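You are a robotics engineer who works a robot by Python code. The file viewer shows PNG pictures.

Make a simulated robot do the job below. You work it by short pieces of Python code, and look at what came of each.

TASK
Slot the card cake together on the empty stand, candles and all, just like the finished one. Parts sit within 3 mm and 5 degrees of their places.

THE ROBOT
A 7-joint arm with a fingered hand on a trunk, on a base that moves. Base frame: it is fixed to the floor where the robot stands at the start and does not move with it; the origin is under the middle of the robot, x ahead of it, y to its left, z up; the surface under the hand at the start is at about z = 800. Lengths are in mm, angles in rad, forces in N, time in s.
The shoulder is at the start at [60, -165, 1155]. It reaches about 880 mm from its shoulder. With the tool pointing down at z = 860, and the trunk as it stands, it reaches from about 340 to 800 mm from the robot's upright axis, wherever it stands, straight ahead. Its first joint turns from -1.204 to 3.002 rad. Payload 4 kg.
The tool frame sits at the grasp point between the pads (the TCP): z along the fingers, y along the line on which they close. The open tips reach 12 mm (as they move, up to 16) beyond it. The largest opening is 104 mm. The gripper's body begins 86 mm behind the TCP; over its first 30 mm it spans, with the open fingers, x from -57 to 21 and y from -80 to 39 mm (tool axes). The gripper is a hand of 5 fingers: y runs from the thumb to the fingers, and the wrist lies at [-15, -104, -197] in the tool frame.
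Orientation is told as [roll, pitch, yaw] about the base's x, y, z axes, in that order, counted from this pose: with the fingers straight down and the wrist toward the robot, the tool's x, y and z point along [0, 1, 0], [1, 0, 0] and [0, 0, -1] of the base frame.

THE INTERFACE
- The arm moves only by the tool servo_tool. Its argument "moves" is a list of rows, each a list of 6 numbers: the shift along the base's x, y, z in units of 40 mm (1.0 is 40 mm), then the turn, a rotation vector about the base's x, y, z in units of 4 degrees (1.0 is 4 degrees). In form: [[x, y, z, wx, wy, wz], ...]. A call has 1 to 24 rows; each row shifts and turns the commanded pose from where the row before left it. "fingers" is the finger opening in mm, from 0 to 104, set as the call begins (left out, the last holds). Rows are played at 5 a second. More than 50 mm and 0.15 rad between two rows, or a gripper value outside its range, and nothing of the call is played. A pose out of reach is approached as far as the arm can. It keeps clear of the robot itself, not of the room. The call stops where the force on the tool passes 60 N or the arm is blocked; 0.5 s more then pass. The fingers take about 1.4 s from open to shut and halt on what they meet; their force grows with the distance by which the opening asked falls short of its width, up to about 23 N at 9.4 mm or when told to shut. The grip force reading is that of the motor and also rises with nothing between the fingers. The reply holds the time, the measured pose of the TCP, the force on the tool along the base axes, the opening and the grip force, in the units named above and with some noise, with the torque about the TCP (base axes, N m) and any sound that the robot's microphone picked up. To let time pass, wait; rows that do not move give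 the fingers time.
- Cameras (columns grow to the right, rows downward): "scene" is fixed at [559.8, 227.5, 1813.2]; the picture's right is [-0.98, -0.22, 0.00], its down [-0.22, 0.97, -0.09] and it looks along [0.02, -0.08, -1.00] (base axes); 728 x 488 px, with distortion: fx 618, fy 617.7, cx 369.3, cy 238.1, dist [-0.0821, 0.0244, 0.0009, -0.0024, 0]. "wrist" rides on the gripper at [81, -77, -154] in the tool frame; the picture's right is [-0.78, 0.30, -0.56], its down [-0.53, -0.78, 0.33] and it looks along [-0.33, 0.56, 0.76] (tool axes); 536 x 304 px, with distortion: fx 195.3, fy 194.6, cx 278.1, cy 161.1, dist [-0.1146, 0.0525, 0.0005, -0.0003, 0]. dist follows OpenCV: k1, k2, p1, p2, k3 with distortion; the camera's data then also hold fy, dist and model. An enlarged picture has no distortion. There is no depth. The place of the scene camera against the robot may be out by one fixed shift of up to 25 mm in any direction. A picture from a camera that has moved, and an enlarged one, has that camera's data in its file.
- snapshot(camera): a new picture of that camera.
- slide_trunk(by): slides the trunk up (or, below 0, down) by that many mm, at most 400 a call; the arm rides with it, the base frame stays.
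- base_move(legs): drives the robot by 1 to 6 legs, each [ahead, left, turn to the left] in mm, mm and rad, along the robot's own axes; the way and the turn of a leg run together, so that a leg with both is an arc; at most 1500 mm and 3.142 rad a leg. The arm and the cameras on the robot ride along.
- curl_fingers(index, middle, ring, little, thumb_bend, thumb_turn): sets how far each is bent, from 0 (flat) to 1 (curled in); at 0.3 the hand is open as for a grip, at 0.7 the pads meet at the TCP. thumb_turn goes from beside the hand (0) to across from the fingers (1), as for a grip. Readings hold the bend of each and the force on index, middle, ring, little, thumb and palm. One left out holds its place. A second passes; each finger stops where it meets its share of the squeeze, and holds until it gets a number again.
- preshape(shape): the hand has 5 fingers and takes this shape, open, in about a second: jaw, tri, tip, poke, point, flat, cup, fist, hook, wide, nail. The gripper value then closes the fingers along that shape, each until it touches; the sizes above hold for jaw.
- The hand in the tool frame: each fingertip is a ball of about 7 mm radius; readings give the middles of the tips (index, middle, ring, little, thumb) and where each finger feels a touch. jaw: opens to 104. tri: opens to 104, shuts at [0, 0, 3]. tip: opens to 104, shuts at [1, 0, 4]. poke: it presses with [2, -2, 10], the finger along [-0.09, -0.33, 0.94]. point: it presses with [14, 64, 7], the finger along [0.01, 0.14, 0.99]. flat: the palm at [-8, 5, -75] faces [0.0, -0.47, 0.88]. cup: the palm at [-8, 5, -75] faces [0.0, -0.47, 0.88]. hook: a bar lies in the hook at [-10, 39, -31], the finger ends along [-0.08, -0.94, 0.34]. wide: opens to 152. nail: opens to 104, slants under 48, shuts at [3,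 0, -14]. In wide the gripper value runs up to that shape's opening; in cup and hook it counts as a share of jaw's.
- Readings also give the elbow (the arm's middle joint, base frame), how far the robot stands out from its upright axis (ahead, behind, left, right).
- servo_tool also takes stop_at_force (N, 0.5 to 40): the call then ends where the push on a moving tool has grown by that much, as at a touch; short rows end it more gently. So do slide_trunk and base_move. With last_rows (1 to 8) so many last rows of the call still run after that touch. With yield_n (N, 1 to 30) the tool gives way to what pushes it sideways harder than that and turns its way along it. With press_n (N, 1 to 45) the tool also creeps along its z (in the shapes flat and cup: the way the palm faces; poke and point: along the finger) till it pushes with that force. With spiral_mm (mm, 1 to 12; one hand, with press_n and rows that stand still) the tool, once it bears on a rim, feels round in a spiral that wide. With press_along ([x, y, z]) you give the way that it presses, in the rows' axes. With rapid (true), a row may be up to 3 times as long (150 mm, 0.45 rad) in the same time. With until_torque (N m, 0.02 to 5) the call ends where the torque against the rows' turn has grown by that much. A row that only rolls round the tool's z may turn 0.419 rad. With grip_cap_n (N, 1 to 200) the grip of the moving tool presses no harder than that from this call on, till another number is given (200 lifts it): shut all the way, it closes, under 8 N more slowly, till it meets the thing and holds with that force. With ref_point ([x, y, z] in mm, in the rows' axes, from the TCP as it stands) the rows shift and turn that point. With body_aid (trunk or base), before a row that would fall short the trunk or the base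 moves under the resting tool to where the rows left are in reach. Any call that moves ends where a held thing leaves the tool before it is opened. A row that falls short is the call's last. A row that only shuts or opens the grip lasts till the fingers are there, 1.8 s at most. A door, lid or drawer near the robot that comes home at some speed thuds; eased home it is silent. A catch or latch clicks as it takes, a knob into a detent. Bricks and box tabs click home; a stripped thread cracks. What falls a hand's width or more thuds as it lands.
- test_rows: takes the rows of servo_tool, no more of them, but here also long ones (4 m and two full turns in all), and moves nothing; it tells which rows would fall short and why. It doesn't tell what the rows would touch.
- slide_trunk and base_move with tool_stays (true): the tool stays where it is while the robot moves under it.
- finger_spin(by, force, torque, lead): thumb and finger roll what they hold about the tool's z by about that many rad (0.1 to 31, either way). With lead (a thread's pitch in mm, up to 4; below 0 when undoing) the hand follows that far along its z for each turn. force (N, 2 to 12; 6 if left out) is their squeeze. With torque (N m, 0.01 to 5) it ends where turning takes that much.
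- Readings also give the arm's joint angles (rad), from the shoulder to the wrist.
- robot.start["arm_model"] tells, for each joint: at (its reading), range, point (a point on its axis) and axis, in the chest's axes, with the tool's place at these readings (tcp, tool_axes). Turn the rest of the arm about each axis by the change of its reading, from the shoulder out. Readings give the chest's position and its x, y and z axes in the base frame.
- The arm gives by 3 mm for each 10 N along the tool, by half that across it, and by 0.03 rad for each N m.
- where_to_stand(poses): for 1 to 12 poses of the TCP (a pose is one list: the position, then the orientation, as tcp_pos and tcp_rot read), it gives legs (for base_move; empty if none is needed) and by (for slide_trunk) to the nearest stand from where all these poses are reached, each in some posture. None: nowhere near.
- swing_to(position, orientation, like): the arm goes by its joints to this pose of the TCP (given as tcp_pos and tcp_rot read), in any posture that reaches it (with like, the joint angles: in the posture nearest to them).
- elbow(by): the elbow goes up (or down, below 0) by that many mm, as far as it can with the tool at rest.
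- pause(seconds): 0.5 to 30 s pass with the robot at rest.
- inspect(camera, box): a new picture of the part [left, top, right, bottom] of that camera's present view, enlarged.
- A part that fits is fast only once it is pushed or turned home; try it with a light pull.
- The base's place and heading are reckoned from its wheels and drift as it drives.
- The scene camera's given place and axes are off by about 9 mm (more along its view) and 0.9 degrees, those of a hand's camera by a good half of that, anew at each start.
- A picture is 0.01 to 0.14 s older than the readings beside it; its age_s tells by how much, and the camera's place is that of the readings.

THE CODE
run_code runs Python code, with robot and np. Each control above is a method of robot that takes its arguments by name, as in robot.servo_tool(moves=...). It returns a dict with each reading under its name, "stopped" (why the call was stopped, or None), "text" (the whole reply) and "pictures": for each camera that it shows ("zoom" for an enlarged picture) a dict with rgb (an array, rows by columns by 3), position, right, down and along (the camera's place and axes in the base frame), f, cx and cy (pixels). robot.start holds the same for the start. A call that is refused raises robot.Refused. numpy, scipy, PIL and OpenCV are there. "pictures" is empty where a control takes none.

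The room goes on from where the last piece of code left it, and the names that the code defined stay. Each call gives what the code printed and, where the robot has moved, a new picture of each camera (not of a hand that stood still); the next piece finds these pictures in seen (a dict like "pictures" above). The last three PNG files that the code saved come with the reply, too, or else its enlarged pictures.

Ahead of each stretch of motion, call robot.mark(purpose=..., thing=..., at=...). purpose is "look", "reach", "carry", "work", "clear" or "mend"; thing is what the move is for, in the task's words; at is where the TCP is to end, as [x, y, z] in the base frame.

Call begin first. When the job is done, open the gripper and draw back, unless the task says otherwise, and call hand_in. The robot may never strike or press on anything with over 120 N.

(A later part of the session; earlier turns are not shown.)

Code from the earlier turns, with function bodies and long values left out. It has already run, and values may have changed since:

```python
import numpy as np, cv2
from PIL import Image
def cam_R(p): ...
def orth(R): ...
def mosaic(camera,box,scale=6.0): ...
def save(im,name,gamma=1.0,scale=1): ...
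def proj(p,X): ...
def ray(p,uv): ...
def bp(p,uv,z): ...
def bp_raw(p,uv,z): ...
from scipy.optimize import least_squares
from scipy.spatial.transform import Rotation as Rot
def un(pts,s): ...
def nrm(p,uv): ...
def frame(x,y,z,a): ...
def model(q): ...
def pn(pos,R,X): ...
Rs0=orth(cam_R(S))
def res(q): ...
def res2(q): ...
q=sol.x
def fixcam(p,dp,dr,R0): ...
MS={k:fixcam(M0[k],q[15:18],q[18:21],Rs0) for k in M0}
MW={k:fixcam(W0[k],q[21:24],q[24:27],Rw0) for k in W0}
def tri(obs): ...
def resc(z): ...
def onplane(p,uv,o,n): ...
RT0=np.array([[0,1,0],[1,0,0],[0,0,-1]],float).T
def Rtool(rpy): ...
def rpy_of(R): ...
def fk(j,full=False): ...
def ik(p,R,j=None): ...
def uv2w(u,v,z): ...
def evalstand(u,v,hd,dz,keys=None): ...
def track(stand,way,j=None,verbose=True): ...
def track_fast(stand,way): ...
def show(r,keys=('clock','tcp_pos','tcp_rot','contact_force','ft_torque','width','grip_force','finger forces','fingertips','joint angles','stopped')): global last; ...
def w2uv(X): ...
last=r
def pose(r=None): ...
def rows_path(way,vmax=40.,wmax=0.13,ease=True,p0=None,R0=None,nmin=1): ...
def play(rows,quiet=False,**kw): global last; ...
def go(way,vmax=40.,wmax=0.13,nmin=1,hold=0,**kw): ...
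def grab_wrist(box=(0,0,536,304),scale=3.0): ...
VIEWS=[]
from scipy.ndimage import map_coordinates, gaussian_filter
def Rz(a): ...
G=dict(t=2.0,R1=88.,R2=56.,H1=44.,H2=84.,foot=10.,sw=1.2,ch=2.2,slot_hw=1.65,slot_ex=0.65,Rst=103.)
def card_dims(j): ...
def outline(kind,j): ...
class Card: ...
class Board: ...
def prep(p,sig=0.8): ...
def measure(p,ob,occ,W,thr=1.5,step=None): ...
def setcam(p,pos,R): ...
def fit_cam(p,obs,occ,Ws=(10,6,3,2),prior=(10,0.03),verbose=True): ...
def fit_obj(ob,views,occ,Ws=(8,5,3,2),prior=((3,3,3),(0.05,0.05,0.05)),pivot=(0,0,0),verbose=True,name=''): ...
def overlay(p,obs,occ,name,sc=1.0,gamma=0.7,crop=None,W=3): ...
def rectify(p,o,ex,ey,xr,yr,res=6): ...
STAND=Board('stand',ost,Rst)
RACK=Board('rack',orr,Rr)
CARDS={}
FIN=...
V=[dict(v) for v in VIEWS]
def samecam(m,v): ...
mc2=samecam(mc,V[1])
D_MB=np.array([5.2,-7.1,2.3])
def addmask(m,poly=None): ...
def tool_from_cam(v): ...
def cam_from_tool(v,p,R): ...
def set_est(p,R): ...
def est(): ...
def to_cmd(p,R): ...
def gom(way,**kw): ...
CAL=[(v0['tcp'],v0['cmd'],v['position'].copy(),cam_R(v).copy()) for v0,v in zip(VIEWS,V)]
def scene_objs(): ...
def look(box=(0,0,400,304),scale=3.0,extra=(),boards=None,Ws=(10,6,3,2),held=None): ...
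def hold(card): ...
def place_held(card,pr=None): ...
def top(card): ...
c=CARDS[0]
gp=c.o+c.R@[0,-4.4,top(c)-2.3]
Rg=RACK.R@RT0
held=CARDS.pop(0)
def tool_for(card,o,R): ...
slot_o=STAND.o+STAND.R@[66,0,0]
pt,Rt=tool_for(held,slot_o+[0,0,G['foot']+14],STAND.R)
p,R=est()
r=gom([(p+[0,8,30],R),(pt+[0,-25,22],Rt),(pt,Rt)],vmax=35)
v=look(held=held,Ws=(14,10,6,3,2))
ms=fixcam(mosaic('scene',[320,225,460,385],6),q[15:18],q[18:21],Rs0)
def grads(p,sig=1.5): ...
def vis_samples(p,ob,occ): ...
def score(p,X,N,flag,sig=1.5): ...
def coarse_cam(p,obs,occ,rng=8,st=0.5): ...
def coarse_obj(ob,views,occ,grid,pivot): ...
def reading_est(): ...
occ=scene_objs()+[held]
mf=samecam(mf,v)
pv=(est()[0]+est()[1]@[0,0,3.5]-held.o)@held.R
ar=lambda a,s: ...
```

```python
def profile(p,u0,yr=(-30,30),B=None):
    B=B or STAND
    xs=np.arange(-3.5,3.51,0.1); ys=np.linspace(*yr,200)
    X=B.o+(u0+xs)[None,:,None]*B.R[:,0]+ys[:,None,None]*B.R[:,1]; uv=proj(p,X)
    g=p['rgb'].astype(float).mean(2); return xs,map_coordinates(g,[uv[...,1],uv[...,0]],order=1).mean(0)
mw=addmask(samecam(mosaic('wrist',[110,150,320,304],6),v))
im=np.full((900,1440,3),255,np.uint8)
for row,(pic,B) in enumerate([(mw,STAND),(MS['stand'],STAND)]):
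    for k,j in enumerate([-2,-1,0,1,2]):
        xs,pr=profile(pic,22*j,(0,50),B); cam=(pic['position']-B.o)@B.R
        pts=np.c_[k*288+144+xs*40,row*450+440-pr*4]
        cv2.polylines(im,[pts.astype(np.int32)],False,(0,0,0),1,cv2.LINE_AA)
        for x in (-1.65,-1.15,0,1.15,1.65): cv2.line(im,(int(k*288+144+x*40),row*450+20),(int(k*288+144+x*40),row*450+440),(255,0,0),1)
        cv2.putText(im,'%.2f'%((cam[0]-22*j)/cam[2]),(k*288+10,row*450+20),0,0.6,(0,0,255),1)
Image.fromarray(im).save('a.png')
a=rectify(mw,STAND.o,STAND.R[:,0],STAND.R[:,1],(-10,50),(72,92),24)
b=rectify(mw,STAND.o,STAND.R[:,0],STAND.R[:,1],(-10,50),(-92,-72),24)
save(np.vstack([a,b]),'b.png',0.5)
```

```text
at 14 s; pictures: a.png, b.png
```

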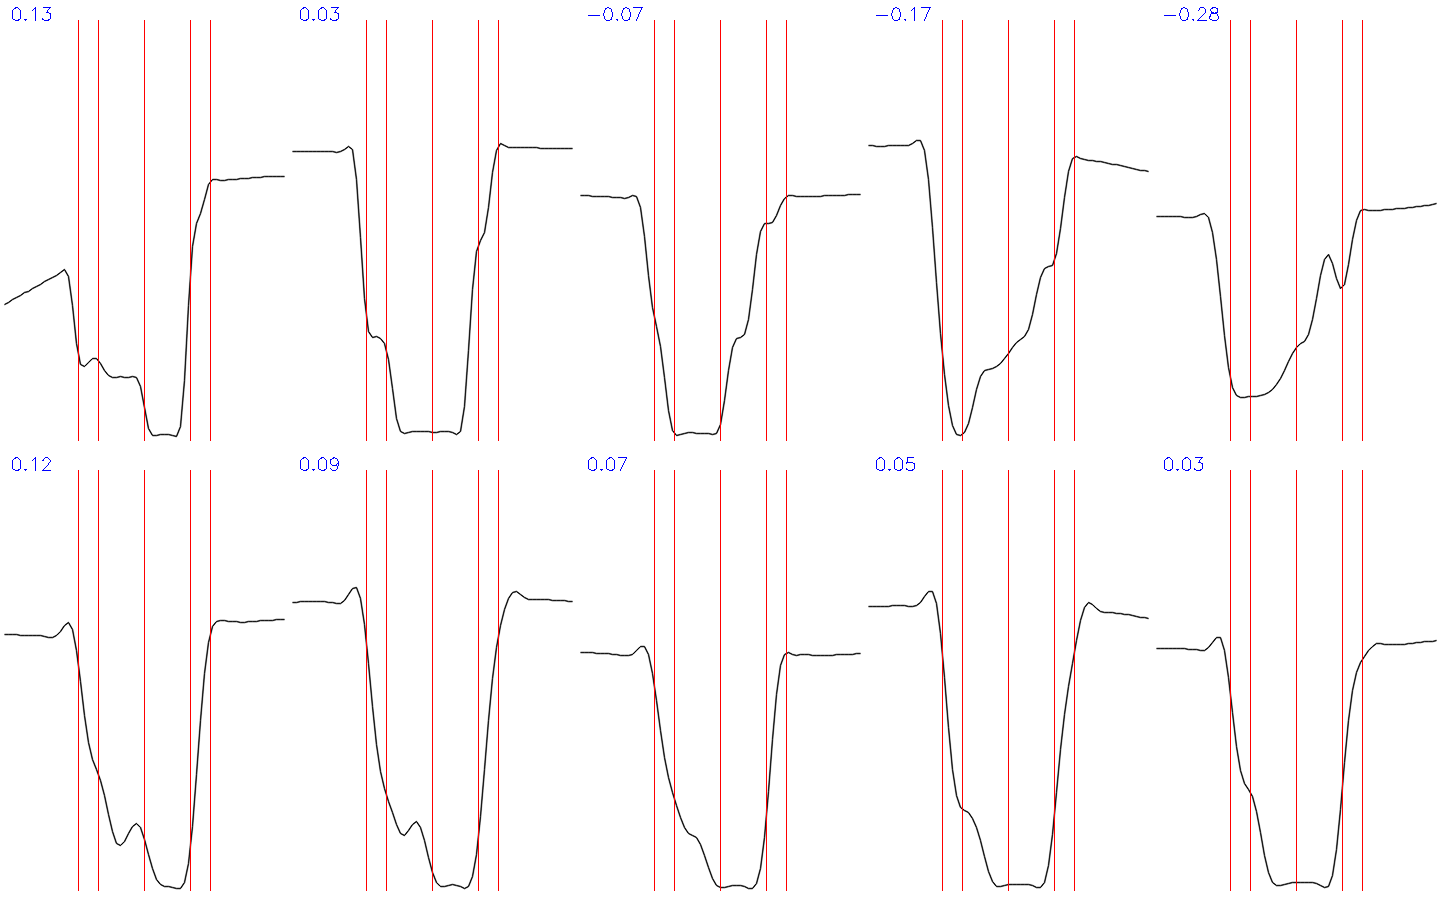

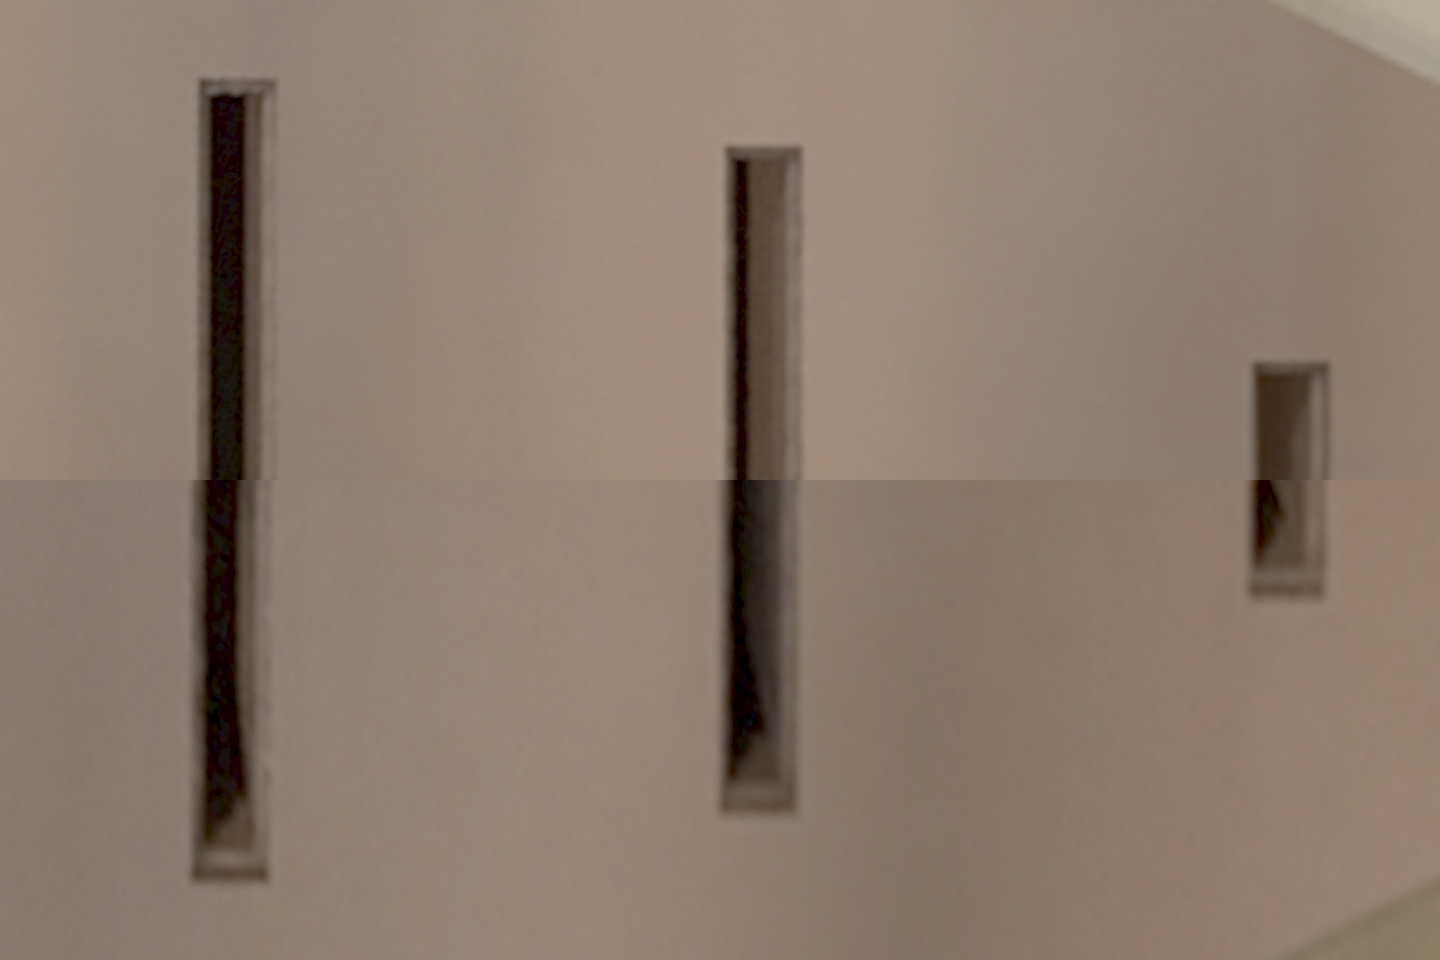

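```python
G['slot_hw']=1.6; G['slot_ex']=0.7
def measure(p,ob,occ,W,thr=1.5,step=None):
    prep(p); cam=p['position']; A=ob.samples(cam) if step is None else ob.samples(cam,step)
    if len(A)==0: return None
    X=A[:,:3]@ob.R.T+ob.o; uv=proj(p,X); h,w=p['g'].shape
    ok=(uv[:,0]>W+3)&(uv[:,0]<w-W-4)&(uv[:,1]>W+3)&(uv[:,1]<h-W-4)&((X-cam)@np.array(p['along'])>10)
    A,X,uv=A[ok],X[ok],uv[ok]; ok=np.ones(len(A),bool)
    if len(A)==0: return None
    for o in occ:
        if o is not ob: ok&=~o.hides(cam,X)
    if isinstance(ob,Card): ok&=~ob.hides(cam,X,margin=-0.6,eps=3)
    A,X,uv=A[ok],X[ok],uv[ok]
    iu=uv.round().astype(int); ok=p['valid'][iu[:,1],iu[:,0]]
    if 'mask' in p: ok&=~p['mask'][iu[:,1],iu[:,0]]
    A,X,uv=A[ok],X[ok],uv[ok]
    if len(A)==0: return None
    T=proj(p,X+0.1*A[:,3:6]@ob.R.T)-uv; tl=np.linalg.norm(T,axis=1); T/=tl[:,None]; N=np.c_[-T[:,1],T[:,0]]
    B=proj(p,X+0.1*A[:,6:9]@ob.R.T)-uv; N*=np.where((B*N).sum(1)<0,-1,1)[:,None]
    board=isinstance(ob,Board)
    ds=np.arange(-W-1,W+1.01,0.5); prof=0
    tw=np.where(A[:,9]==2,0.3,np.clip(tl*10*(0.7 if board else 0.35),0.2,3))
    src=p['g0'] if board else p['g']
    for k in (-2,-1,0,1,2):
        pt=uv[:,None,:]+ds[None,:,None]*N[:,None,:]+k*(T*tw[:,None])[:,None,:]
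        prof=prof+map_coordinates(src,[pt[...,1],pt[...,0]],order=1)/5
    g=prof[:,2:]-prof[:,:-2]; dd=ds[1:-1]
    g=np.where((A[:,9]==0)[:,None],np.abs(g),g)
    pk=(g[:,1:-1]>=g[:,:-2])&(g[:,1:-1]>g[:,2:])&(g[:,1:-1]>thr)
    if board:
        pk&=g[:,1:-1]>0.15*g.max(1,keepdims=True); sc=np.where(pk,dd[1:-1]+100,0)
    else: sc=np.where(pk,np.sqrt(np.maximum(g[:,1:-1],0))*np.exp(-0.5*(dd[1:-1]/(W*0.7))**2),0)
    k=sc.argmax(1)+1; good=sc.max(1)>0
    i=np.arange(len(k)); a,b,c=g[i,k-1],g[i,k],g[i,k+1]
    off=dd[k]+0.5*0.5*(a-c)/np.minimum(a-2*b+c,-1e-6)
    wt=np.minimum(b/(5 if board else 8),1.0)*np.where(A[:,9]==2,1.5,1)
    return dict(L=A[good,:3],N=N[good],uv=(uv+off[:,None]*N)[good],w=wt[good],off=off[good],n=len(A),flag=A[good,9],B=A[good,6:9])
def prep(p,sig=0.8):
    if 'g' not in p or 'g0' not in p:
        im=p['rgb'].astype(np.float32); g=0.5*im[...,2]+0.35*im[...,1]+0.15*im[...,0]
        p['g']=gaussian_filter(np.sqrt(g+4)*12,sig); p['g0']=gaussian_filter(im.mean(2),0.4)
        p['valid']=cv2.erode((p['rgb'].sum(2)>0).astype(np.uint8),np.ones((9,9),np.uint8),borderValue=0)>0
    return p
def samecam(m,v):
    m=dict(m); setcam(m,v['position'],cam_R(v)); return m
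mcake=addmask(samecam(mosaic('wrist',[230,15,365,140],6),v))
groups=[([MS['stand'],MS['rack2'],MS['cake']],[STAND,RACK]+FIN),([MW['stand'],MW['rack'],MW['cake']],[STAND,RACK]+FIN),([addmask(V[1]),mc2],[STAND,RACK]+FIN),([mw,v,mcake],[STAND,RACK]+FIN)]
for p_ in (mc2,MW['rack']): addmask(p_)
occ_all=scene_objs()+[Card('P',3,RACK.o+RACK.R@[-156,0,-1.3],RACK.R)]
def bundle(groups,its=(3,2,2)):
    cam0=[(g[0][0]['position'].copy(),orth(cam_R(g[0][0]))) for g in groups]; ro,rR=RACK.o.copy(),RACK.R.copy(); f0=[(c.o.copy(),c.R.copy()) for c in FIN]; fo=FIN[3].o.copy()
    n=len(groups); x=np.zeros(6*n+8)
    def apply(x):
        for k,g in enumerate(groups):
            for p in g[0]: setcam(p,cam0[k][0]+x[6*k:6*k+3],cam0[k][1]@Rot.from_rotvec(x[6*k+3:6*k+6]/300).as_matrix().T)
        y=x[6*n:]; RACK.o=ro+y[:3]; RACK.R=Rz(y[3]/100)@rR
        for c,(o,R) in zip(FIN,f0): c.o=fo+y[4:7]+Rz(y[7]/100)@(o-fo); c.R=Rz(y[7]/100)@R
    for W in its:
        ms=[(p,o,measure(p,o,occ_all+([held] if g is groups[-1] else []),W)) for g in groups for p in g[0] for o in g[1]]; ms=[m for m in ms if m[2] and len(m[2]['w'])]
        def f(x):
            apply(x); return np.concatenate([((proj(p,m['L']@o.R.T+o.o)-m['uv'])*m['N']).sum(1)*m['w']*(1 if isinstance(o,Board) else 0.5) for p,o,m in ms]+[x/10])
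        s=least_squares(f,x,loss='cauchy',f_scale=0.4); x=s.x; f(x)
        print(x.round(2),np.median(np.abs(s.fun)))
    return ms
ms_=bundle(groups)
for p,o,m in ms_:
    if o is STAND:
        r=((proj(p,m['L']@o.R.T+o.o)-m['uv'])*m['N']).sum(1)
        print(p['f'],[ (np.median(r[(m['B']==b).all(1)]).round(2) if (m['B']==b).all(1).any() else None) for b in ([1,0,0],[-1,0,0],[0,1,0],[0,-1,0])])
overlay(mcake,FIN,FIN,'a.png',1.5); overlay(mw,[STAND],[held],'b.png',1.0)
```

```text
[-1.14  1.37  0.85 -0.43 -0.36  0.06 -0.58 -0.17 -0.34 -0.03 -0.41  0.12 -0.01  0.17 -0.87 -0.05 -0.29 -0.17 -0.58 -0.65  0.12  0.84 -0.95  0.42 -0.01 -0.07
 -0.14  0.03  0.15  0.15  1.02  0.09] 0.17643240731635929
[-1.06  1.6   0.9  -0.51 -0.33  0.07 -0.52 -0.04 -0.28 -0.11 -0.37  0.1   0.    0.19 -0.83 -0.07 -0.28 -0.17 -0.59 -0.64  0.13  0.83 -0.97  0.41  0.   -0.07
 -0.14  0.03  0.16  0.14  1.04  0.09] 0.17272914580220522
[-0.97  1.69  0.91 -0.54 -0.31  0.07 -0.54 -0.05 -0.3  -0.1  -0.38  0.1  -0.    0.21 -0.83 -0.08 -0.28 -0.17 -0.59 -0.64  0.13  0.83 -0.97  0.42  0.   -0.07
 -0.14  0.03  0.16  0.15  1.04  0.09] 0.17295618576985236
3708.0 [np.float64(1.59), np.float64(-0.01), np.float64(-0.15), np.float64(0.41)]
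1171.8000000000002 [np.float64(0.05), np.float64(0.1), np.float64(0.29), np.float64(0.25)]
1171.8000000000002 [None, None, None, np.float64(0.08)]
585.9000000000001 [np.float64(0.01), np.float64(-0.05), np.float64(-0.08), np.float64(-0.13)]
1171.8000000000002 [np.float64(-0.05), np.float64(-0.18), np.float64(-0.05), np.float64(-0.26)]
585.9000000000001 [np.float64(0.24), np.float64(0.41), np.float64(0.08), np.float64(0.19)]
at 14 s; pictures: a.png, b.png
```

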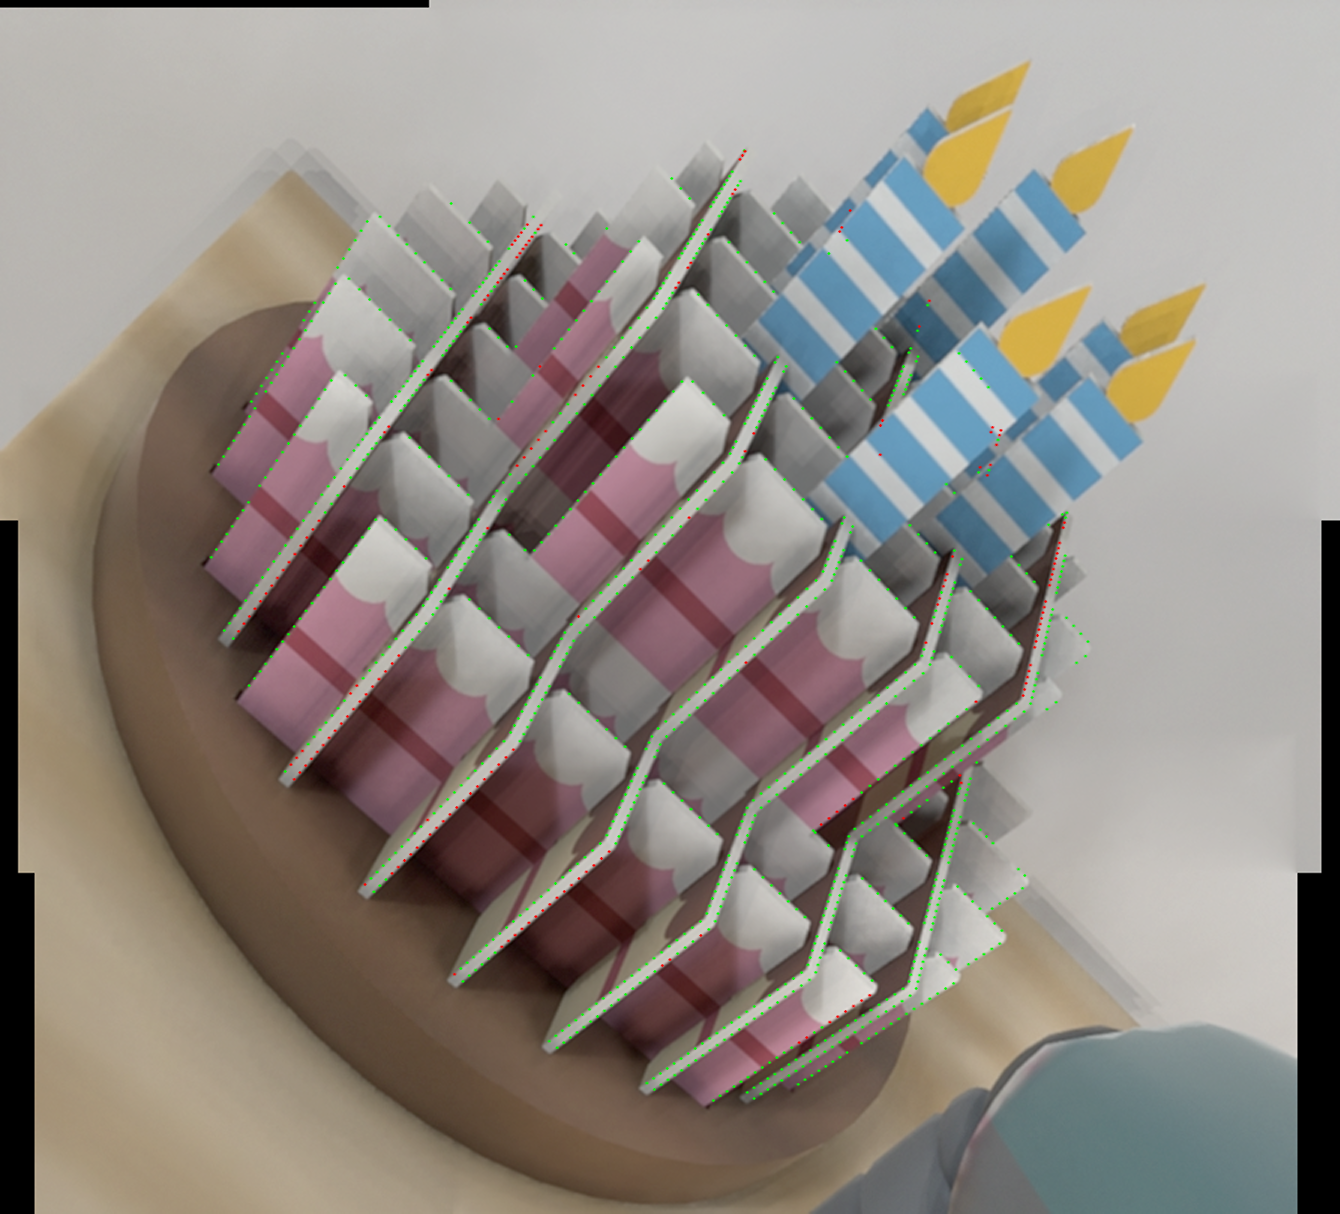

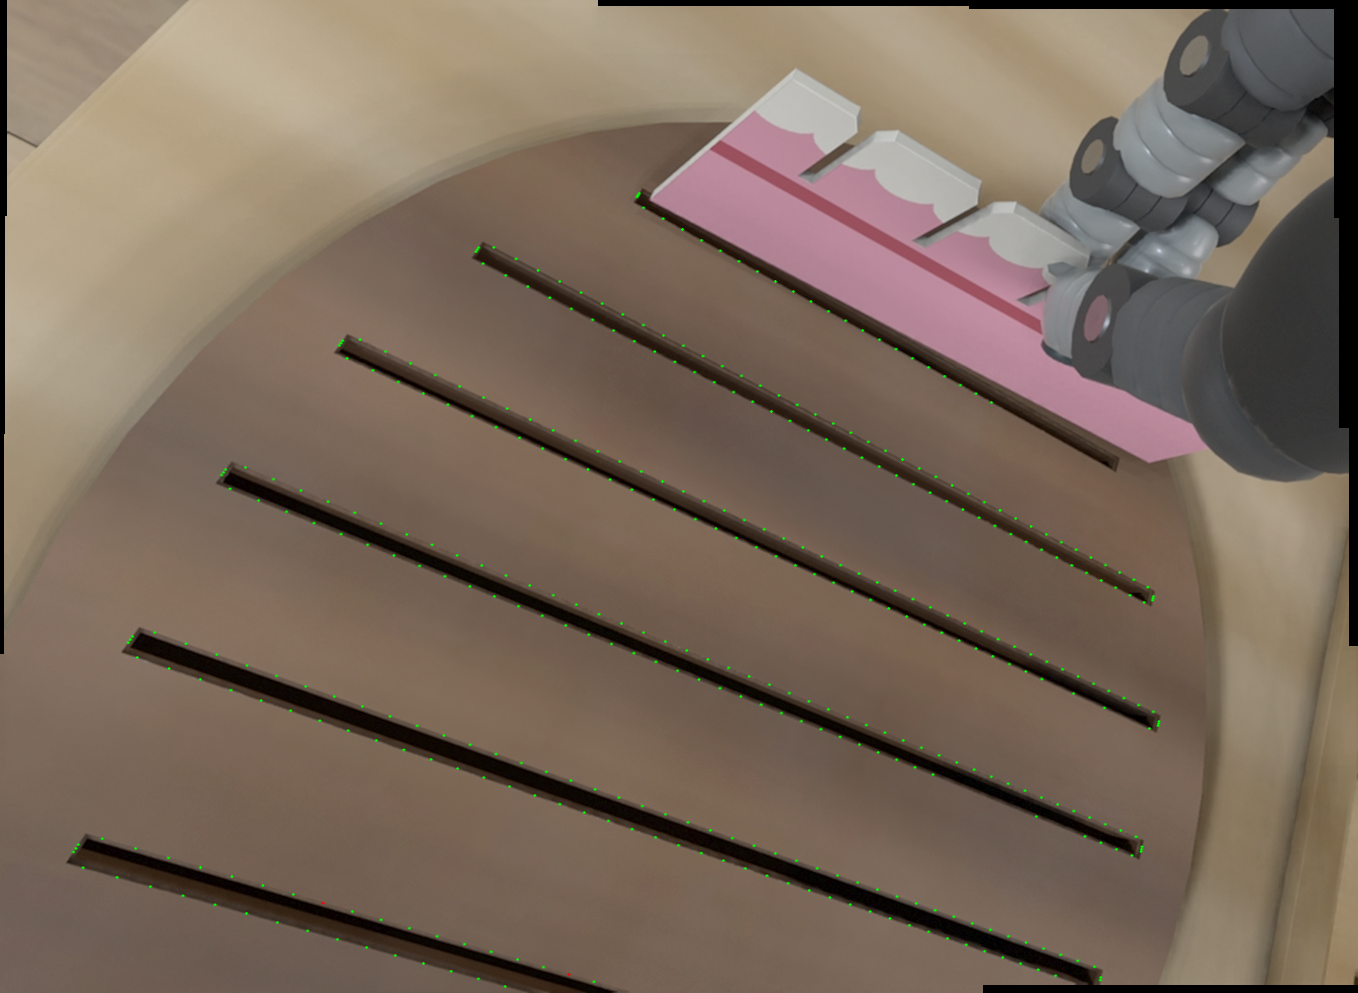

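```python
G['H1']=45.; G['H2']=85.
for c_ in FIN: c_.o=c_.o-[0,0,1.04]
for c_ in CARDS.values(): c_.o=c_.o-c_.R[:,2]*1.0
SCAM=MS['stand']
def scene_pic(box,scale=6): return samecam(mosaic('scene',list(box),scale),SCAM)
P1=nrm(mf,un([(1130,62),(1040,104),(850,248),(812,250),(782,298),(742,356),(697,382),(686,423),(658,452),(662,505),(657,560),(661,603),(708,634),(808,694),(858,722),(930,732),(1010,720),(1172,720)],1.2))
P2=nrm(VIEWS[1],[(1130,725),(1195,865),(1295,985),(1700,985),(1700,590),(1480,600),(1240,445),(1110,378)])
HAND_SHUT=np.vstack([P1,P2])
def scenemask(m,pr=None):
    p,R=pr or est(); mk=np.zeros(m['rgb'].shape[:2],np.uint8)
    def box(x,y,z):
        P=np.array([(a,b,c) for a in x for b in y for c in z])@R.T+p; cv2.fillConvexPoly(mk,cv2.convexHull(proj(m,P).astype(np.int32)),1)
    def cap(a,b,r):
        for t in np.linspace(0,1,25):
            X=a+(b-a)*t; d=(X-m['position'])@np.array(m['along']); cv2.circle(mk,tuple(proj(m,X).astype(int).tolist()),int(r*m['f']/d),1,-1)
    T=lambda x:p+R@np.array(x,float)
    box((-60,25),(-80,40),(-120,-45)); box((-22,21),(-35,40),(-45,12))
    cap(T([-15,-60,-130]),T([-15,-104,-240]),58); cap(T([0,-90,-175]),T([85,-83,-160]),16); cap(T([85,-83,-160]),T([90,-90,-170]),30)
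    cap(T([-15,-104,-197]),np.array(last['elbow'])+D_MB,62)
    m['mask']=mk>0
    for k in list(m): 
        if k.startswith('gr1'): m.pop(k)
    return m
set_est(*tool_from_cam(v))
mf=addmask(samecam(mf,v),HAND_SHUT); mf.pop('gr1.5',None); ms=scenemask(samecam(ms,SCAM))
o0,R0=held.o.copy(),held.R.copy()
for foot in (8,9,10,11,12):
    G['foot']=foot; held.o,held.R=o0.copy(),R0.copy()
    pv=(est()[0]+est()[1]@[0,0,3.5]-held.o)@held.R
    coarse_obj(held,[mf,ms],[],[ar(2,0.5),ar(2,1),ar(2,0.5),ar(1,1),ar(2,0.5),ar(1,1)],pv)
    fit_obj(held,[mf,ms],[],Ws=(5,3,2,2),pivot=pv,verbose=False)
    rs=[]
    for p_ in (mf,ms):
        m=measure(p_,held,[],3); rs.append((len(m['off']),np.sqrt(np.mean(m['off']**2)).round(2)))
    print(foot,rs,((held.o-STAND.o)@STAND.R).round(2),np.degrees(Rot.from_matrix(STAND.R.T@held.R).as_rotvec()).round(2),((est()[0]-held.o)@held.R).round(2))
```

```text
8 [(104, np.float64(0.31)), (45, np.float64(0.39))] [64.01  0.66 22.25] [0.94 4.29 2.12] [ 1.28 -3.75 43.01]
9 [(105, np.float64(0.13)), (46, np.float64(1.02))] [64.03  0.7  23.72] [1.16 4.99 2.2 ] [ 0.86 -3.64 41.57]
10 [(104, np.float64(0.1)), (46, np.float64(0.43))] [64.1   0.66 24.48] [1.   4.38 2.15] [ 1.29 -3.74 40.79]
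11 [(105, np.float64(0.15)), (48, np.float64(0.69))] [64.31  0.6  24.86] [0.86 3.91 2.09] [ 1.45 -3.78 40.37]
12 [(105, np.float64(0.2)), (48, np.float64(1.67))] [64.58  0.47 25.08] [0.64 3.38 1.98] [ 1.57 -3.79 40.1 ]
at 14 s; pictures: none, as the robot has not moved
```

```python
G['foot']=10.; held.o,held.R=o0.copy(),R0.copy()
pv=(est()[0]+est()[1]@[0,0,3.5]-held.o)@held.R
coarse_obj(held,[mf,ms],[],[ar(2,0.5),ar(2,1),ar(2,0.5),ar(1,1),ar(2,0.5),ar(1,1)],pv)
fit_obj(held,[mf,ms],[],Ws=(5,3,2,2),pivot=pv)
def rel(card,o,R):
    L=card_dims(card.j)[0] if card.kind!='C' else G['cw']; zb=-G['foot'] if card.kind=='P' else 0
    E=(np.array([[0,L,zb],[0,-L,zb]])@card.R.T+card.o-o)@R-[[0,L,0],[0,-L,0]]
    print('bottom ends (across, along, height):',E.round(2).tolist(),'rot deg',np.degrees(Rot.from_matrix(R.T@card.R).as_rotvec()).round(2))
    return E
rel(held,slot_o,STAND.R)
def crop_to(p,ob,pad=30):
    P=outline(ob.kind,ob.j); uv=proj(p,np.c_[np.zeros(len(P)),P]@ob.R.T+ob.o); h,w=p['rgb'].shape[:2]
    return np.array([max(0,uv[:,0].min()-pad),max(0,uv[:,1].min()-pad),min(w,uv[:,0].max()+pad),min(h,uv[:,1].max()+pad)])
def ov(p,obs,occ,sc,crop,gamma=0.7,W=3):
    overlay(p,obs,occ,'tmp_.jpg',sc,gamma,(np.array(crop)*sc).astype(int),W); return np.array(Image.open('tmp_.jpg'))
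def side(ims,name):
    H=max(i.shape[0] for i in ims); Image.fromarray(np.hstack([np.pad(i,((0,H-i.shape[0]),(0,4),(0,0))) for i in ims])).save(name)
side([ov(mf,[held],[],1.6,crop_to(mf,held)),ov(ms,[held],[],3,(280,620,400,800))],'a.png')
```

```text
inl ['104/104', '44/46'] d [-0.24 -0.34  0.64] [ 0.61  0.09 -0.13]
bottom ends (across, along, height): [[-4.81, 0.77, 15.6], [-0.53, 0.87, 13.41]] rot deg [1.   4.38 2.15]
at 14 s; pictures: a.png
```

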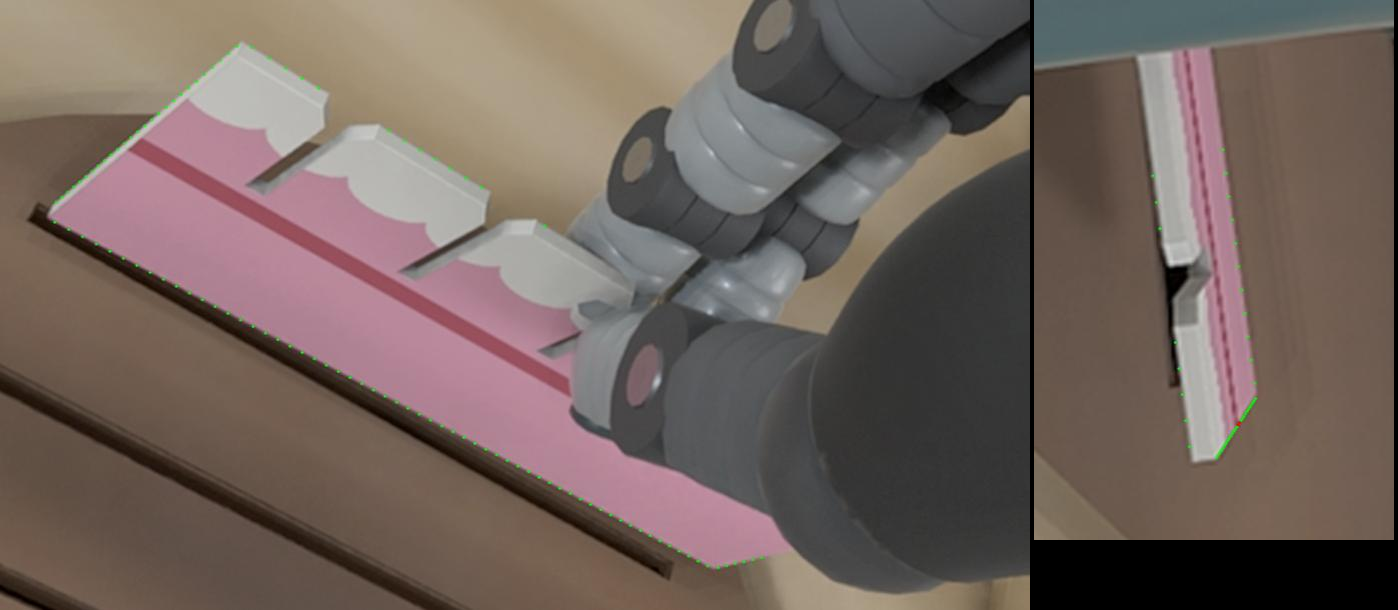

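```python
def sense(held,wbox=(100,110,350,304),sbox=None,fin=True,grid=None,poly=None,extra=(),show=True,scale=5,name='a.png',tgt=None):
    pr0=est()
    w=addmask(grab_wrist(wbox,scale),HAND_SHUT if poly is None else poly); cam_from_tool(w,*pr0); place_held(held)
    occ=scene_objs()+[held]
    coarse_cam(w,[STAND,RACK]+list(extra),occ,rng=4,st=0.4)
    fit_cam(w,[STAND,RACK]+list(extra),occ,Ws=(5,3,2,2),prior=(5,0.02))
    set_est(*tool_from_cam(w)); place_held(held); CAL.append((w['tcp'],w['cmd'],w['position'].copy(),cam_R(w).copy()))
    print(' tool moved off plan by',((est()[0]-pr0[0])@STAND.R).round(2),np.degrees(Rot.from_matrix(est()[1]@pr0[1].T).as_rotvec()@STAND.R).round(2),' vs reading',(est()[0]-pose()[0]).round(1))
    P=outline(held.kind,held.j); X=np.c_[np.zeros(len(P)),P]@held.R.T+held.o; d=(X-SCAM['position'])@cam_R(SCAM).T; uv=d[:,:2]/d[:,2:]*618*(1-0.082*(d[:,:2]**2).sum(1,keepdims=True)/d[:,2:]**2)+[369.3,238.1]
    s=scenemask(scene_pic((uv[:,0].min()-20,uv[:,1].min()-15,uv[:,0].max()+20,uv[:,1].max()+15)))
    pv=(est()[0]+est()[1]@[0,0,3.5]-held.o)@held.R
    d=coarse_obj(held,[w,s],scene_objs(),grid or [ar(0.6,0.3),ar(1,0.5),ar(1,0.5),ar(1,0.5),ar(1.5,0.25),ar(1,0.5)],pv)
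    x=fit_obj(held,[w,s],scene_objs(),Ws=(4,3,2,2),pivot=pv,name=' coarse %s'%d[0].round(1))
    hold(held)
    if show: side([ov(w,[held,STAND],scene_objs()+[held],1.2,crop_to(w,held,50)),ov(s,[held],scene_objs(),1.5,crop_to(s,held,50))],name)
    return w,s
def aim(card,o,R,h,**kw):
    zb=G['foot'] if card.kind=='P' else 0
    return gom([tool_for(card,o+[0,0,h+zb],R)],**kw)
hold(held)
r=aim(held,slot_o,STAND.R,3.0,vmax=5,wmax=0.03)
w,s=sense(held); E=rel(held,slot_o,STAND.R)
```

```text
t15.2 tcp [546.7, 273.9, 874.9] [-0.038, -0.08, 0.286] lag [-0.8  1.3  1.1] [ 0.003  0.003 -0.002] F [-0.2, -0.1, 0.1] T [-0.01, 0.03, -0.02] w 0.0 ff [8.3, 6.9, 0.0, 0.0, 15.2, 0.0] stop None
    ['touch: [[8.1, 0.5, 4.2], [-9.3, 1.5, 3.2], -, -, [-0.3, -2.1, 3.5]]', "joints allow a turn about the tool's z of: [5.061, -1.047]"]
cam n 450 of 471 med 0.16 d [ 0.07 -0.01  0.28] [0.    0.002 0.002]
 tool moved off plan by [-0.57 -1.25  0.  ] [0.05 0.12 0.11]  vs reading [ 6.4 -7.4  1.9]
 coarse [-0.6  1.   1.   1.  -0.2  1. ] inl ['74/104'] d [-0.12  0.12  1.12] [0.66 0.7  0.  ]
bottom ends (across, along, height): [[-3.0, 1.18, 7.02], [-0.75, 1.26, 3.55]] rot deg [1.7  0.59 1.12]
at 15 s; pictures: scene, wrist, a.png
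```

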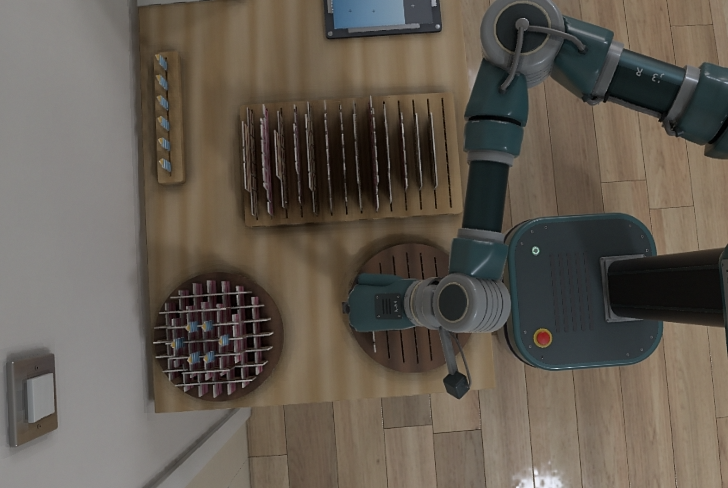

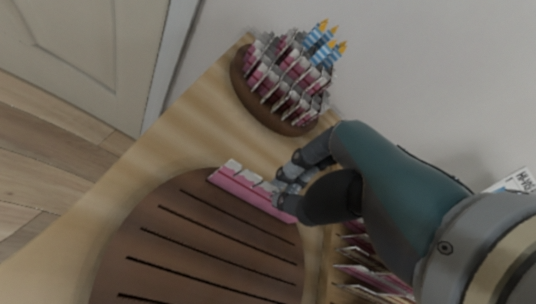

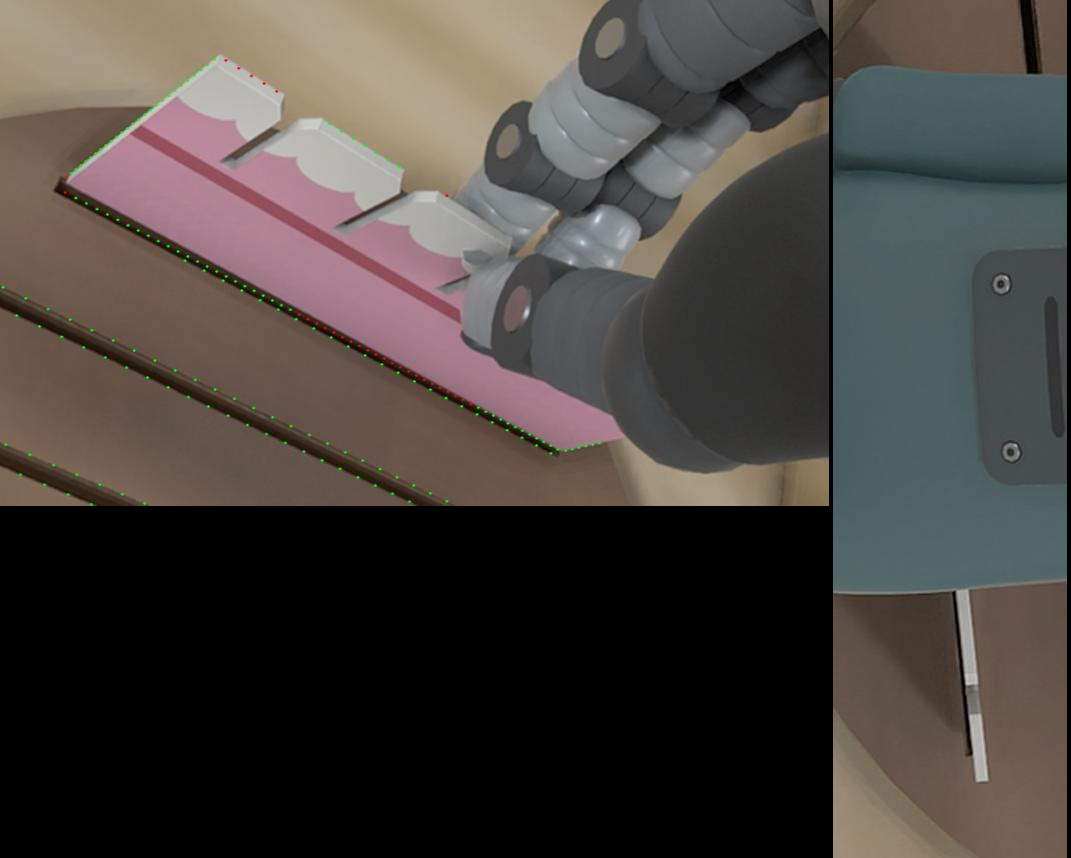

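```python
held.o=slot_o+[0,0,13]+STAND.R@[-0.57,-1.25,0]; held.R=STAND.R.copy()
pv=(est()[0]+est()[1]@[0,0,3.5]-held.o)@held.R
for p_ in (w,s):
    m=measure(p_,held,scene_objs(),6); print(None if m is None else (m['n'],m['off'].round(1)))
fit_obj(held,[w,s],scene_objs(),Ws=(6,4,3,2),pivot=pv); E=rel(held,slot_o,STAND.R)
side([ov(w,[held,STAND],scene_objs()+[held],1.2,crop_to(w,held,50)),ov(s,[held],scene_objs(),1.5,crop_to(s,held,50)),(s['mask'][::2,::2,None]*np.ones(3)*255).astype(np.uint8)],'a.png')
```

```text
(104, array([ 3.3, -0.1, -0. , -0. , -0.1,  0.1,  0.2,  0.3,  0.3,  0.4,  0.4,  0.5,  0.6,  0.7,  0.8,  0.8,  0.9,  1. ,  1.1,  1.2,  1.3,  1.3,  1.4,  1.5,  1.5,
        1.7,  1.7,  1.8,  1.9,  2. ,  2.1,  2.2,  2.2,  2.3,  2.4,  2.5,  2.6,  2.7,  2.7,  2.8,  2.9,  3.1,  3.1,  3.1,  3.2,  3.3,  3.4,  3.5,  3.5,  3.6,
        3.6,  3.8,  3.8,  3.9,  4. ,  4.1,  4.2,  4.2, -6.2, -6. , -5.8, -5.6, -5.4, -5.2, -5. , -4.8, -4.5, -4.3, -4.2, -3.9, -3.4, -3.2, -3. , -2.7, -2.5,
       -2.3, -2.1, -1.8, -1.6, -1.4, -5.9, -5.5, -5.5, -5.1, -5.1, -4.1, -3.9, -3.8, -3.6, -3.5, -3.3, -3.2, -2.8,  4.4,  4.5,  4.6,  4.6,  4.7,  4.8]))
(28, array([ 0.5,  0.6,  0.8,  0.9,  0.9,  0.8,  0.8,  0.7,  0.6,  0.6,  0.6,  0.6,  0.6,  0.8,  0.8,  0.8,  0.7,  0.6,  0.6,  0.6, -0.7, -0.6, -0.5, -0.5, -0.4,
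       -0.2, -0.2, -0.2]))
 inl ['104/104', '31/35'] d [0.04 0.41 0.48] [ 1.45 -0.2   0.2 ]
bottom ends (across, along, height): [[-0.59, 0.34, 5.06], [-0.16, 0.38, 2.11]] rot deg [ 1.45 -0.2   0.2 ]
at 15 s; pictures: a.png
```

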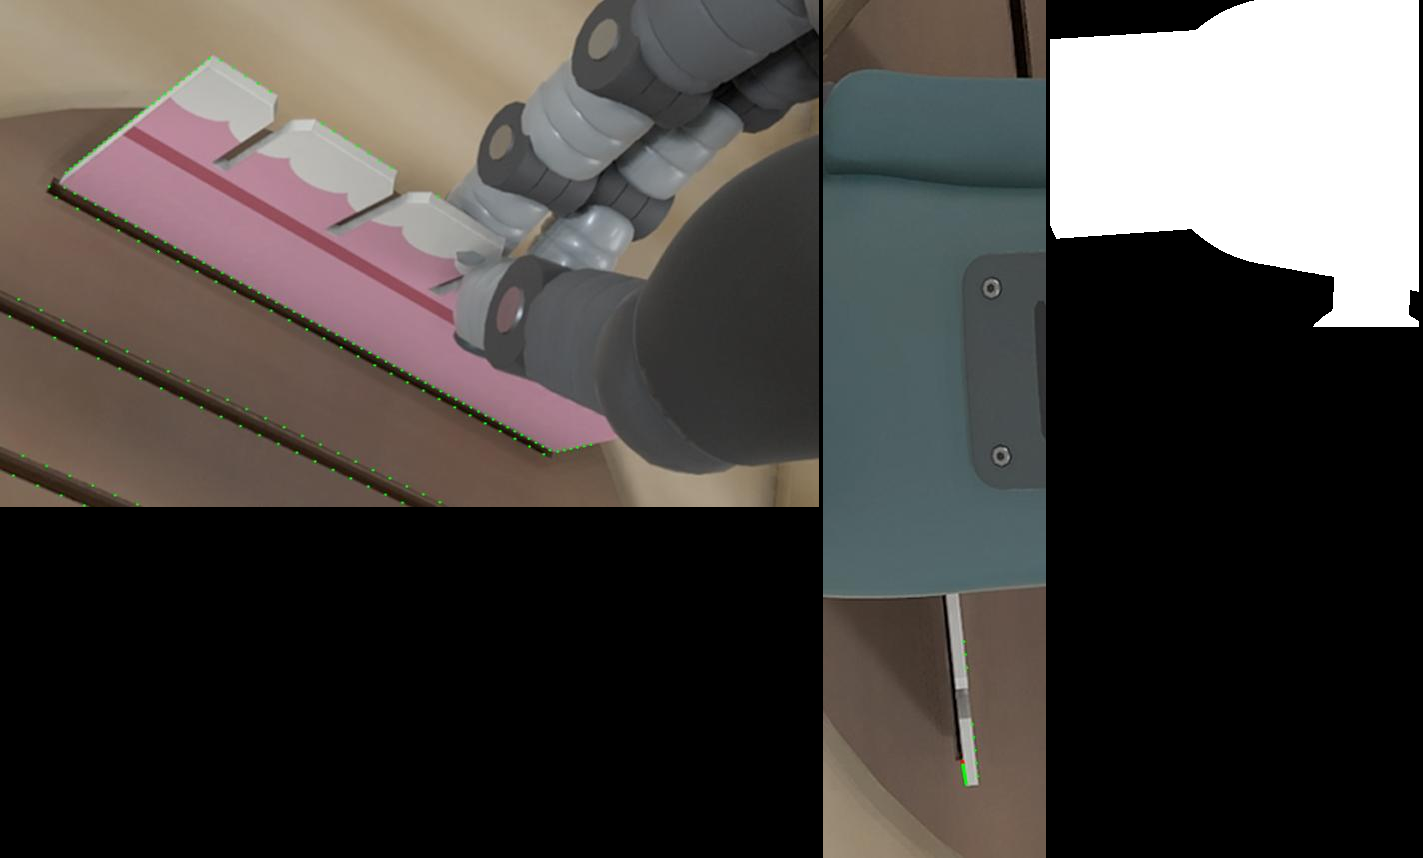

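```python
def sense(held,wbox=(100,110,350,304),grid=None,poly=None,extra=(),show=True,scale=5,name='a.png',Ws=(7,5,3,2,2)):
    pr0=est()
    w=addmask(grab_wrist(wbox,scale),HAND_SHUT if poly is None else poly); cam_from_tool(w,*pr0); place_held(held)
    occ=scene_objs()+[held]
    coarse_cam(w,[STAND,RACK]+list(extra),occ,rng=4,st=0.4)
    fit_cam(w,[STAND,RACK]+list(extra),occ,Ws=(5,3,2,2),prior=(5,0.02))
    set_est(*tool_from_cam(w)); place_held(held); CAL.append((w['tcp'],w['cmd'],w['position'].copy(),cam_R(w).copy()))
    print(' tool off plan',((est()[0]-pr0[0])@STAND.R).round(2),np.degrees(Rot.from_matrix(est()[1]@pr0[1].T).as_rotvec()@STAND.R).round(2),' vs reading',(est()[0]-pose()[0]).round(1))
    P=outline(held.kind,held.j); X=np.c_[np.zeros(len(P)),P]@held.R.T+held.o; d=(X-SCAM['position'])@cam_R(SCAM).T; uv=d[:,:2]/d[:,2:]*618*(1-0.082*(d[:,:2]**2).sum(1,keepdims=True)/d[:,2:]**2)+[369.3,238.1]
    s=scenemask(scene_pic((uv[:,0].min()-20,uv[:,1].min()-15,uv[:,0].max()+20,uv[:,1].max()+15)))
    pv=(est()[0]+est()[1]@[0,0,3.5]-held.o)@held.R
    nm=' card'
    if grid is not None:
        d=coarse_obj(held,[w,s],scene_objs(),grid,pv); nm=' coarse %s'%d[0].round(1)
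    x=fit_obj(held,[w,s],scene_objs(),Ws=Ws,pivot=pv,name=nm)
    held.prev=(held.ho.copy(),held.hR.copy()); hold(held)
    print(' in hand: tcp in card',((est()[0]-held.o)@held.R).round(2),'rot',np.degrees(Rot.from_matrix(RT0@held.hR).as_rotvec()).round(2),'tips',[last['fingertips'][i] for i in (0,1,4)])
    if show: side([ov(w,[held,STAND],scene_objs()+[held],1.0,crop_to(w,held,50)),ov(s,[held],scene_objs(),1.0,crop_to(s,held,50))],name)
    return w,s
def step(d,n,rot=(0,0,0),hold_=0,**kw):
    """shift in the stand's axes, in n equal rows"""
    row=np.r_[STAND.R@np.array(d,float)/40,STAND.R@np.array(rot,float)/4]/n
    return play([row.tolist()]*n+[[0]*6]*hold_,**kw)
hold(held); print(last['fingertips'])
rows=[np.r_[STAND.R@np.array(d)/40,0,0,0].tolist() for d in [(0.35,-0.3,-1)]+[(0,0,-1)]*7]
r=play(rows,stop_at_force=3)
held.zmin=823.
if r['stopped']: set_est(*reading_est())
w,s=sense(held); E=rel(held,slot_o,STAND.R)
```

```text
[[9.0, 3.5, 3.6], [-9.6, 5.8, 3.2], [-25.6, -3.7, -65.8], [-37.4, -5.8, -70.2], [-1.0, -7.0, 2.9]]
t17.1 tcp [546.4, 273.9, 866.8] [-0.038, -0.08, 0.286] lag [-1.5  1.4  1. ] [ 0.003  0.003 -0.002] F [0.0, -1.1, -0.6] T [0.0, -0.02, 0.01] w 0.0 ff [8.2, 7.2, 0.0, 0.1, 15.6, 0.1] stop None
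    ['touch: [[7.5, -1.1, 4.2], [-8.1, 1.4, 4.4], -, -, [-0.8, -2.0, 3.3]]', "joints allow a turn about the tool's z of: [5.061, -1.047]"]
cam n 404 of 444 med 0.17 d [0.09 0.17 0.6 ] [-0.     0.002 -0.   ]
 tool off plan [-0.09  0.15  0.45] [ 0.01  0.09 -0.01]  vs reading [ 7.  -7.4  2.4]
 card inl ['40/40', '30/30'] d [ 0.28  0.2  -0.53] [-0.14  0.16 -0.19]
 in hand: tcp in card [ 0.97 -4.28 40.85] rot [3.73 4.68 2.05] tips [[9.0, 3.5, 3.6], [-7.6, 4.5, 4.3], [-0.5, -5.6, 3.4]]
bottom ends (across, along, height): [[-0.03, 0.3, -3.15], [-0.02, 0.33, -5.85]] rot deg [1.33 0.05 0.  ]
at 17 s; pictures: scene, wrist, a.png
```

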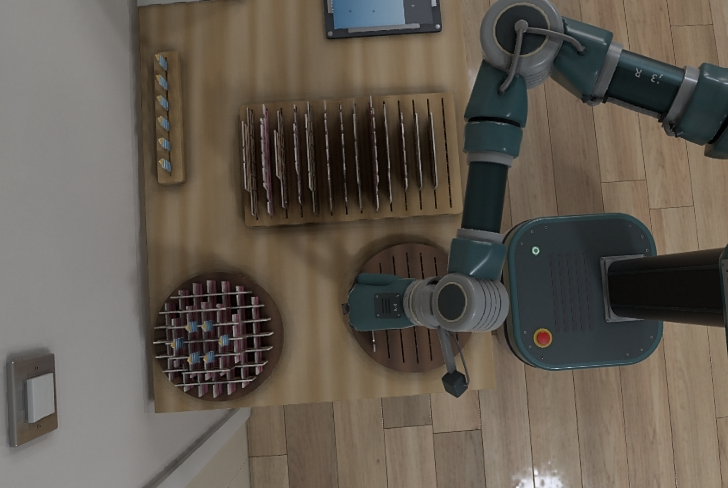

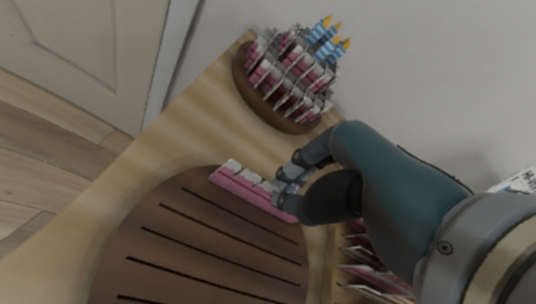

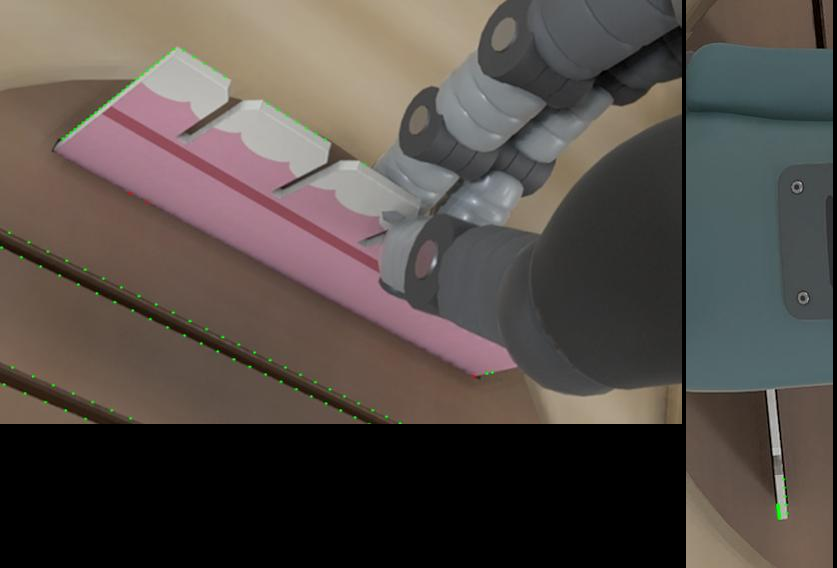

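```python
r=aim(held,slot_o,STAND.R,-10.5,vmax=1.5,wmax=0.01,stop_at_force=4)
if r['stopped']: set_est(*reading_est())
w,s=sense(held); E=rel(held,slot_o,STAND.R)
```

```text
t18.9 tcp [546.2, 275.7, 861.1] [-0.064, -0.084, 0.286] lag [-1.5  2.4  1.1] [ 0.001 -0.    -0.004] F [-0.1, 0.4, 1.0] T [0.0, -0.01, 0.0] w 0.0 ff [8.3, 7.3, 0.0, 0.0, 15.8, 0.0] stop None
    ['touch: [[7.5, -0.6, 3.7], [-8.2, 1.0, 4.4], -, -, [0.2, -1.9, 4.0]]', "joints allow a turn about the tool's z of: [5.061, -1.047]"]
cam n 398 of 433 med 0.17 d [-0.29  0.19  0.13] [-0.001 -0.002 -0.001]
 tool off plan [ 0.31 -0.09  0.39] [-0.06 -0.09 -0.05]  vs reading [ 7.2 -8.4  2.7]
 card inl ['36/36', '26/29'] d [-0.1   0.1   0.57] [-0.13  0.04 -0.12]
 in hand: tcp in card [ 1.07 -4.39 40.28] rot [3.6  4.72 1.94] tips [[9.0, 3.5, 3.6], [-7.6, 4.5, 4.3], [-0.5, -5.6, 3.4]]
bottom ends (across, along, height): [[0.44, -0.15, -9.74], [0.09, -0.15, -9.36]] rot deg [-0.19 -0.06 -0.17]
at 19 s; pictures: scene, wrist, a.png
```

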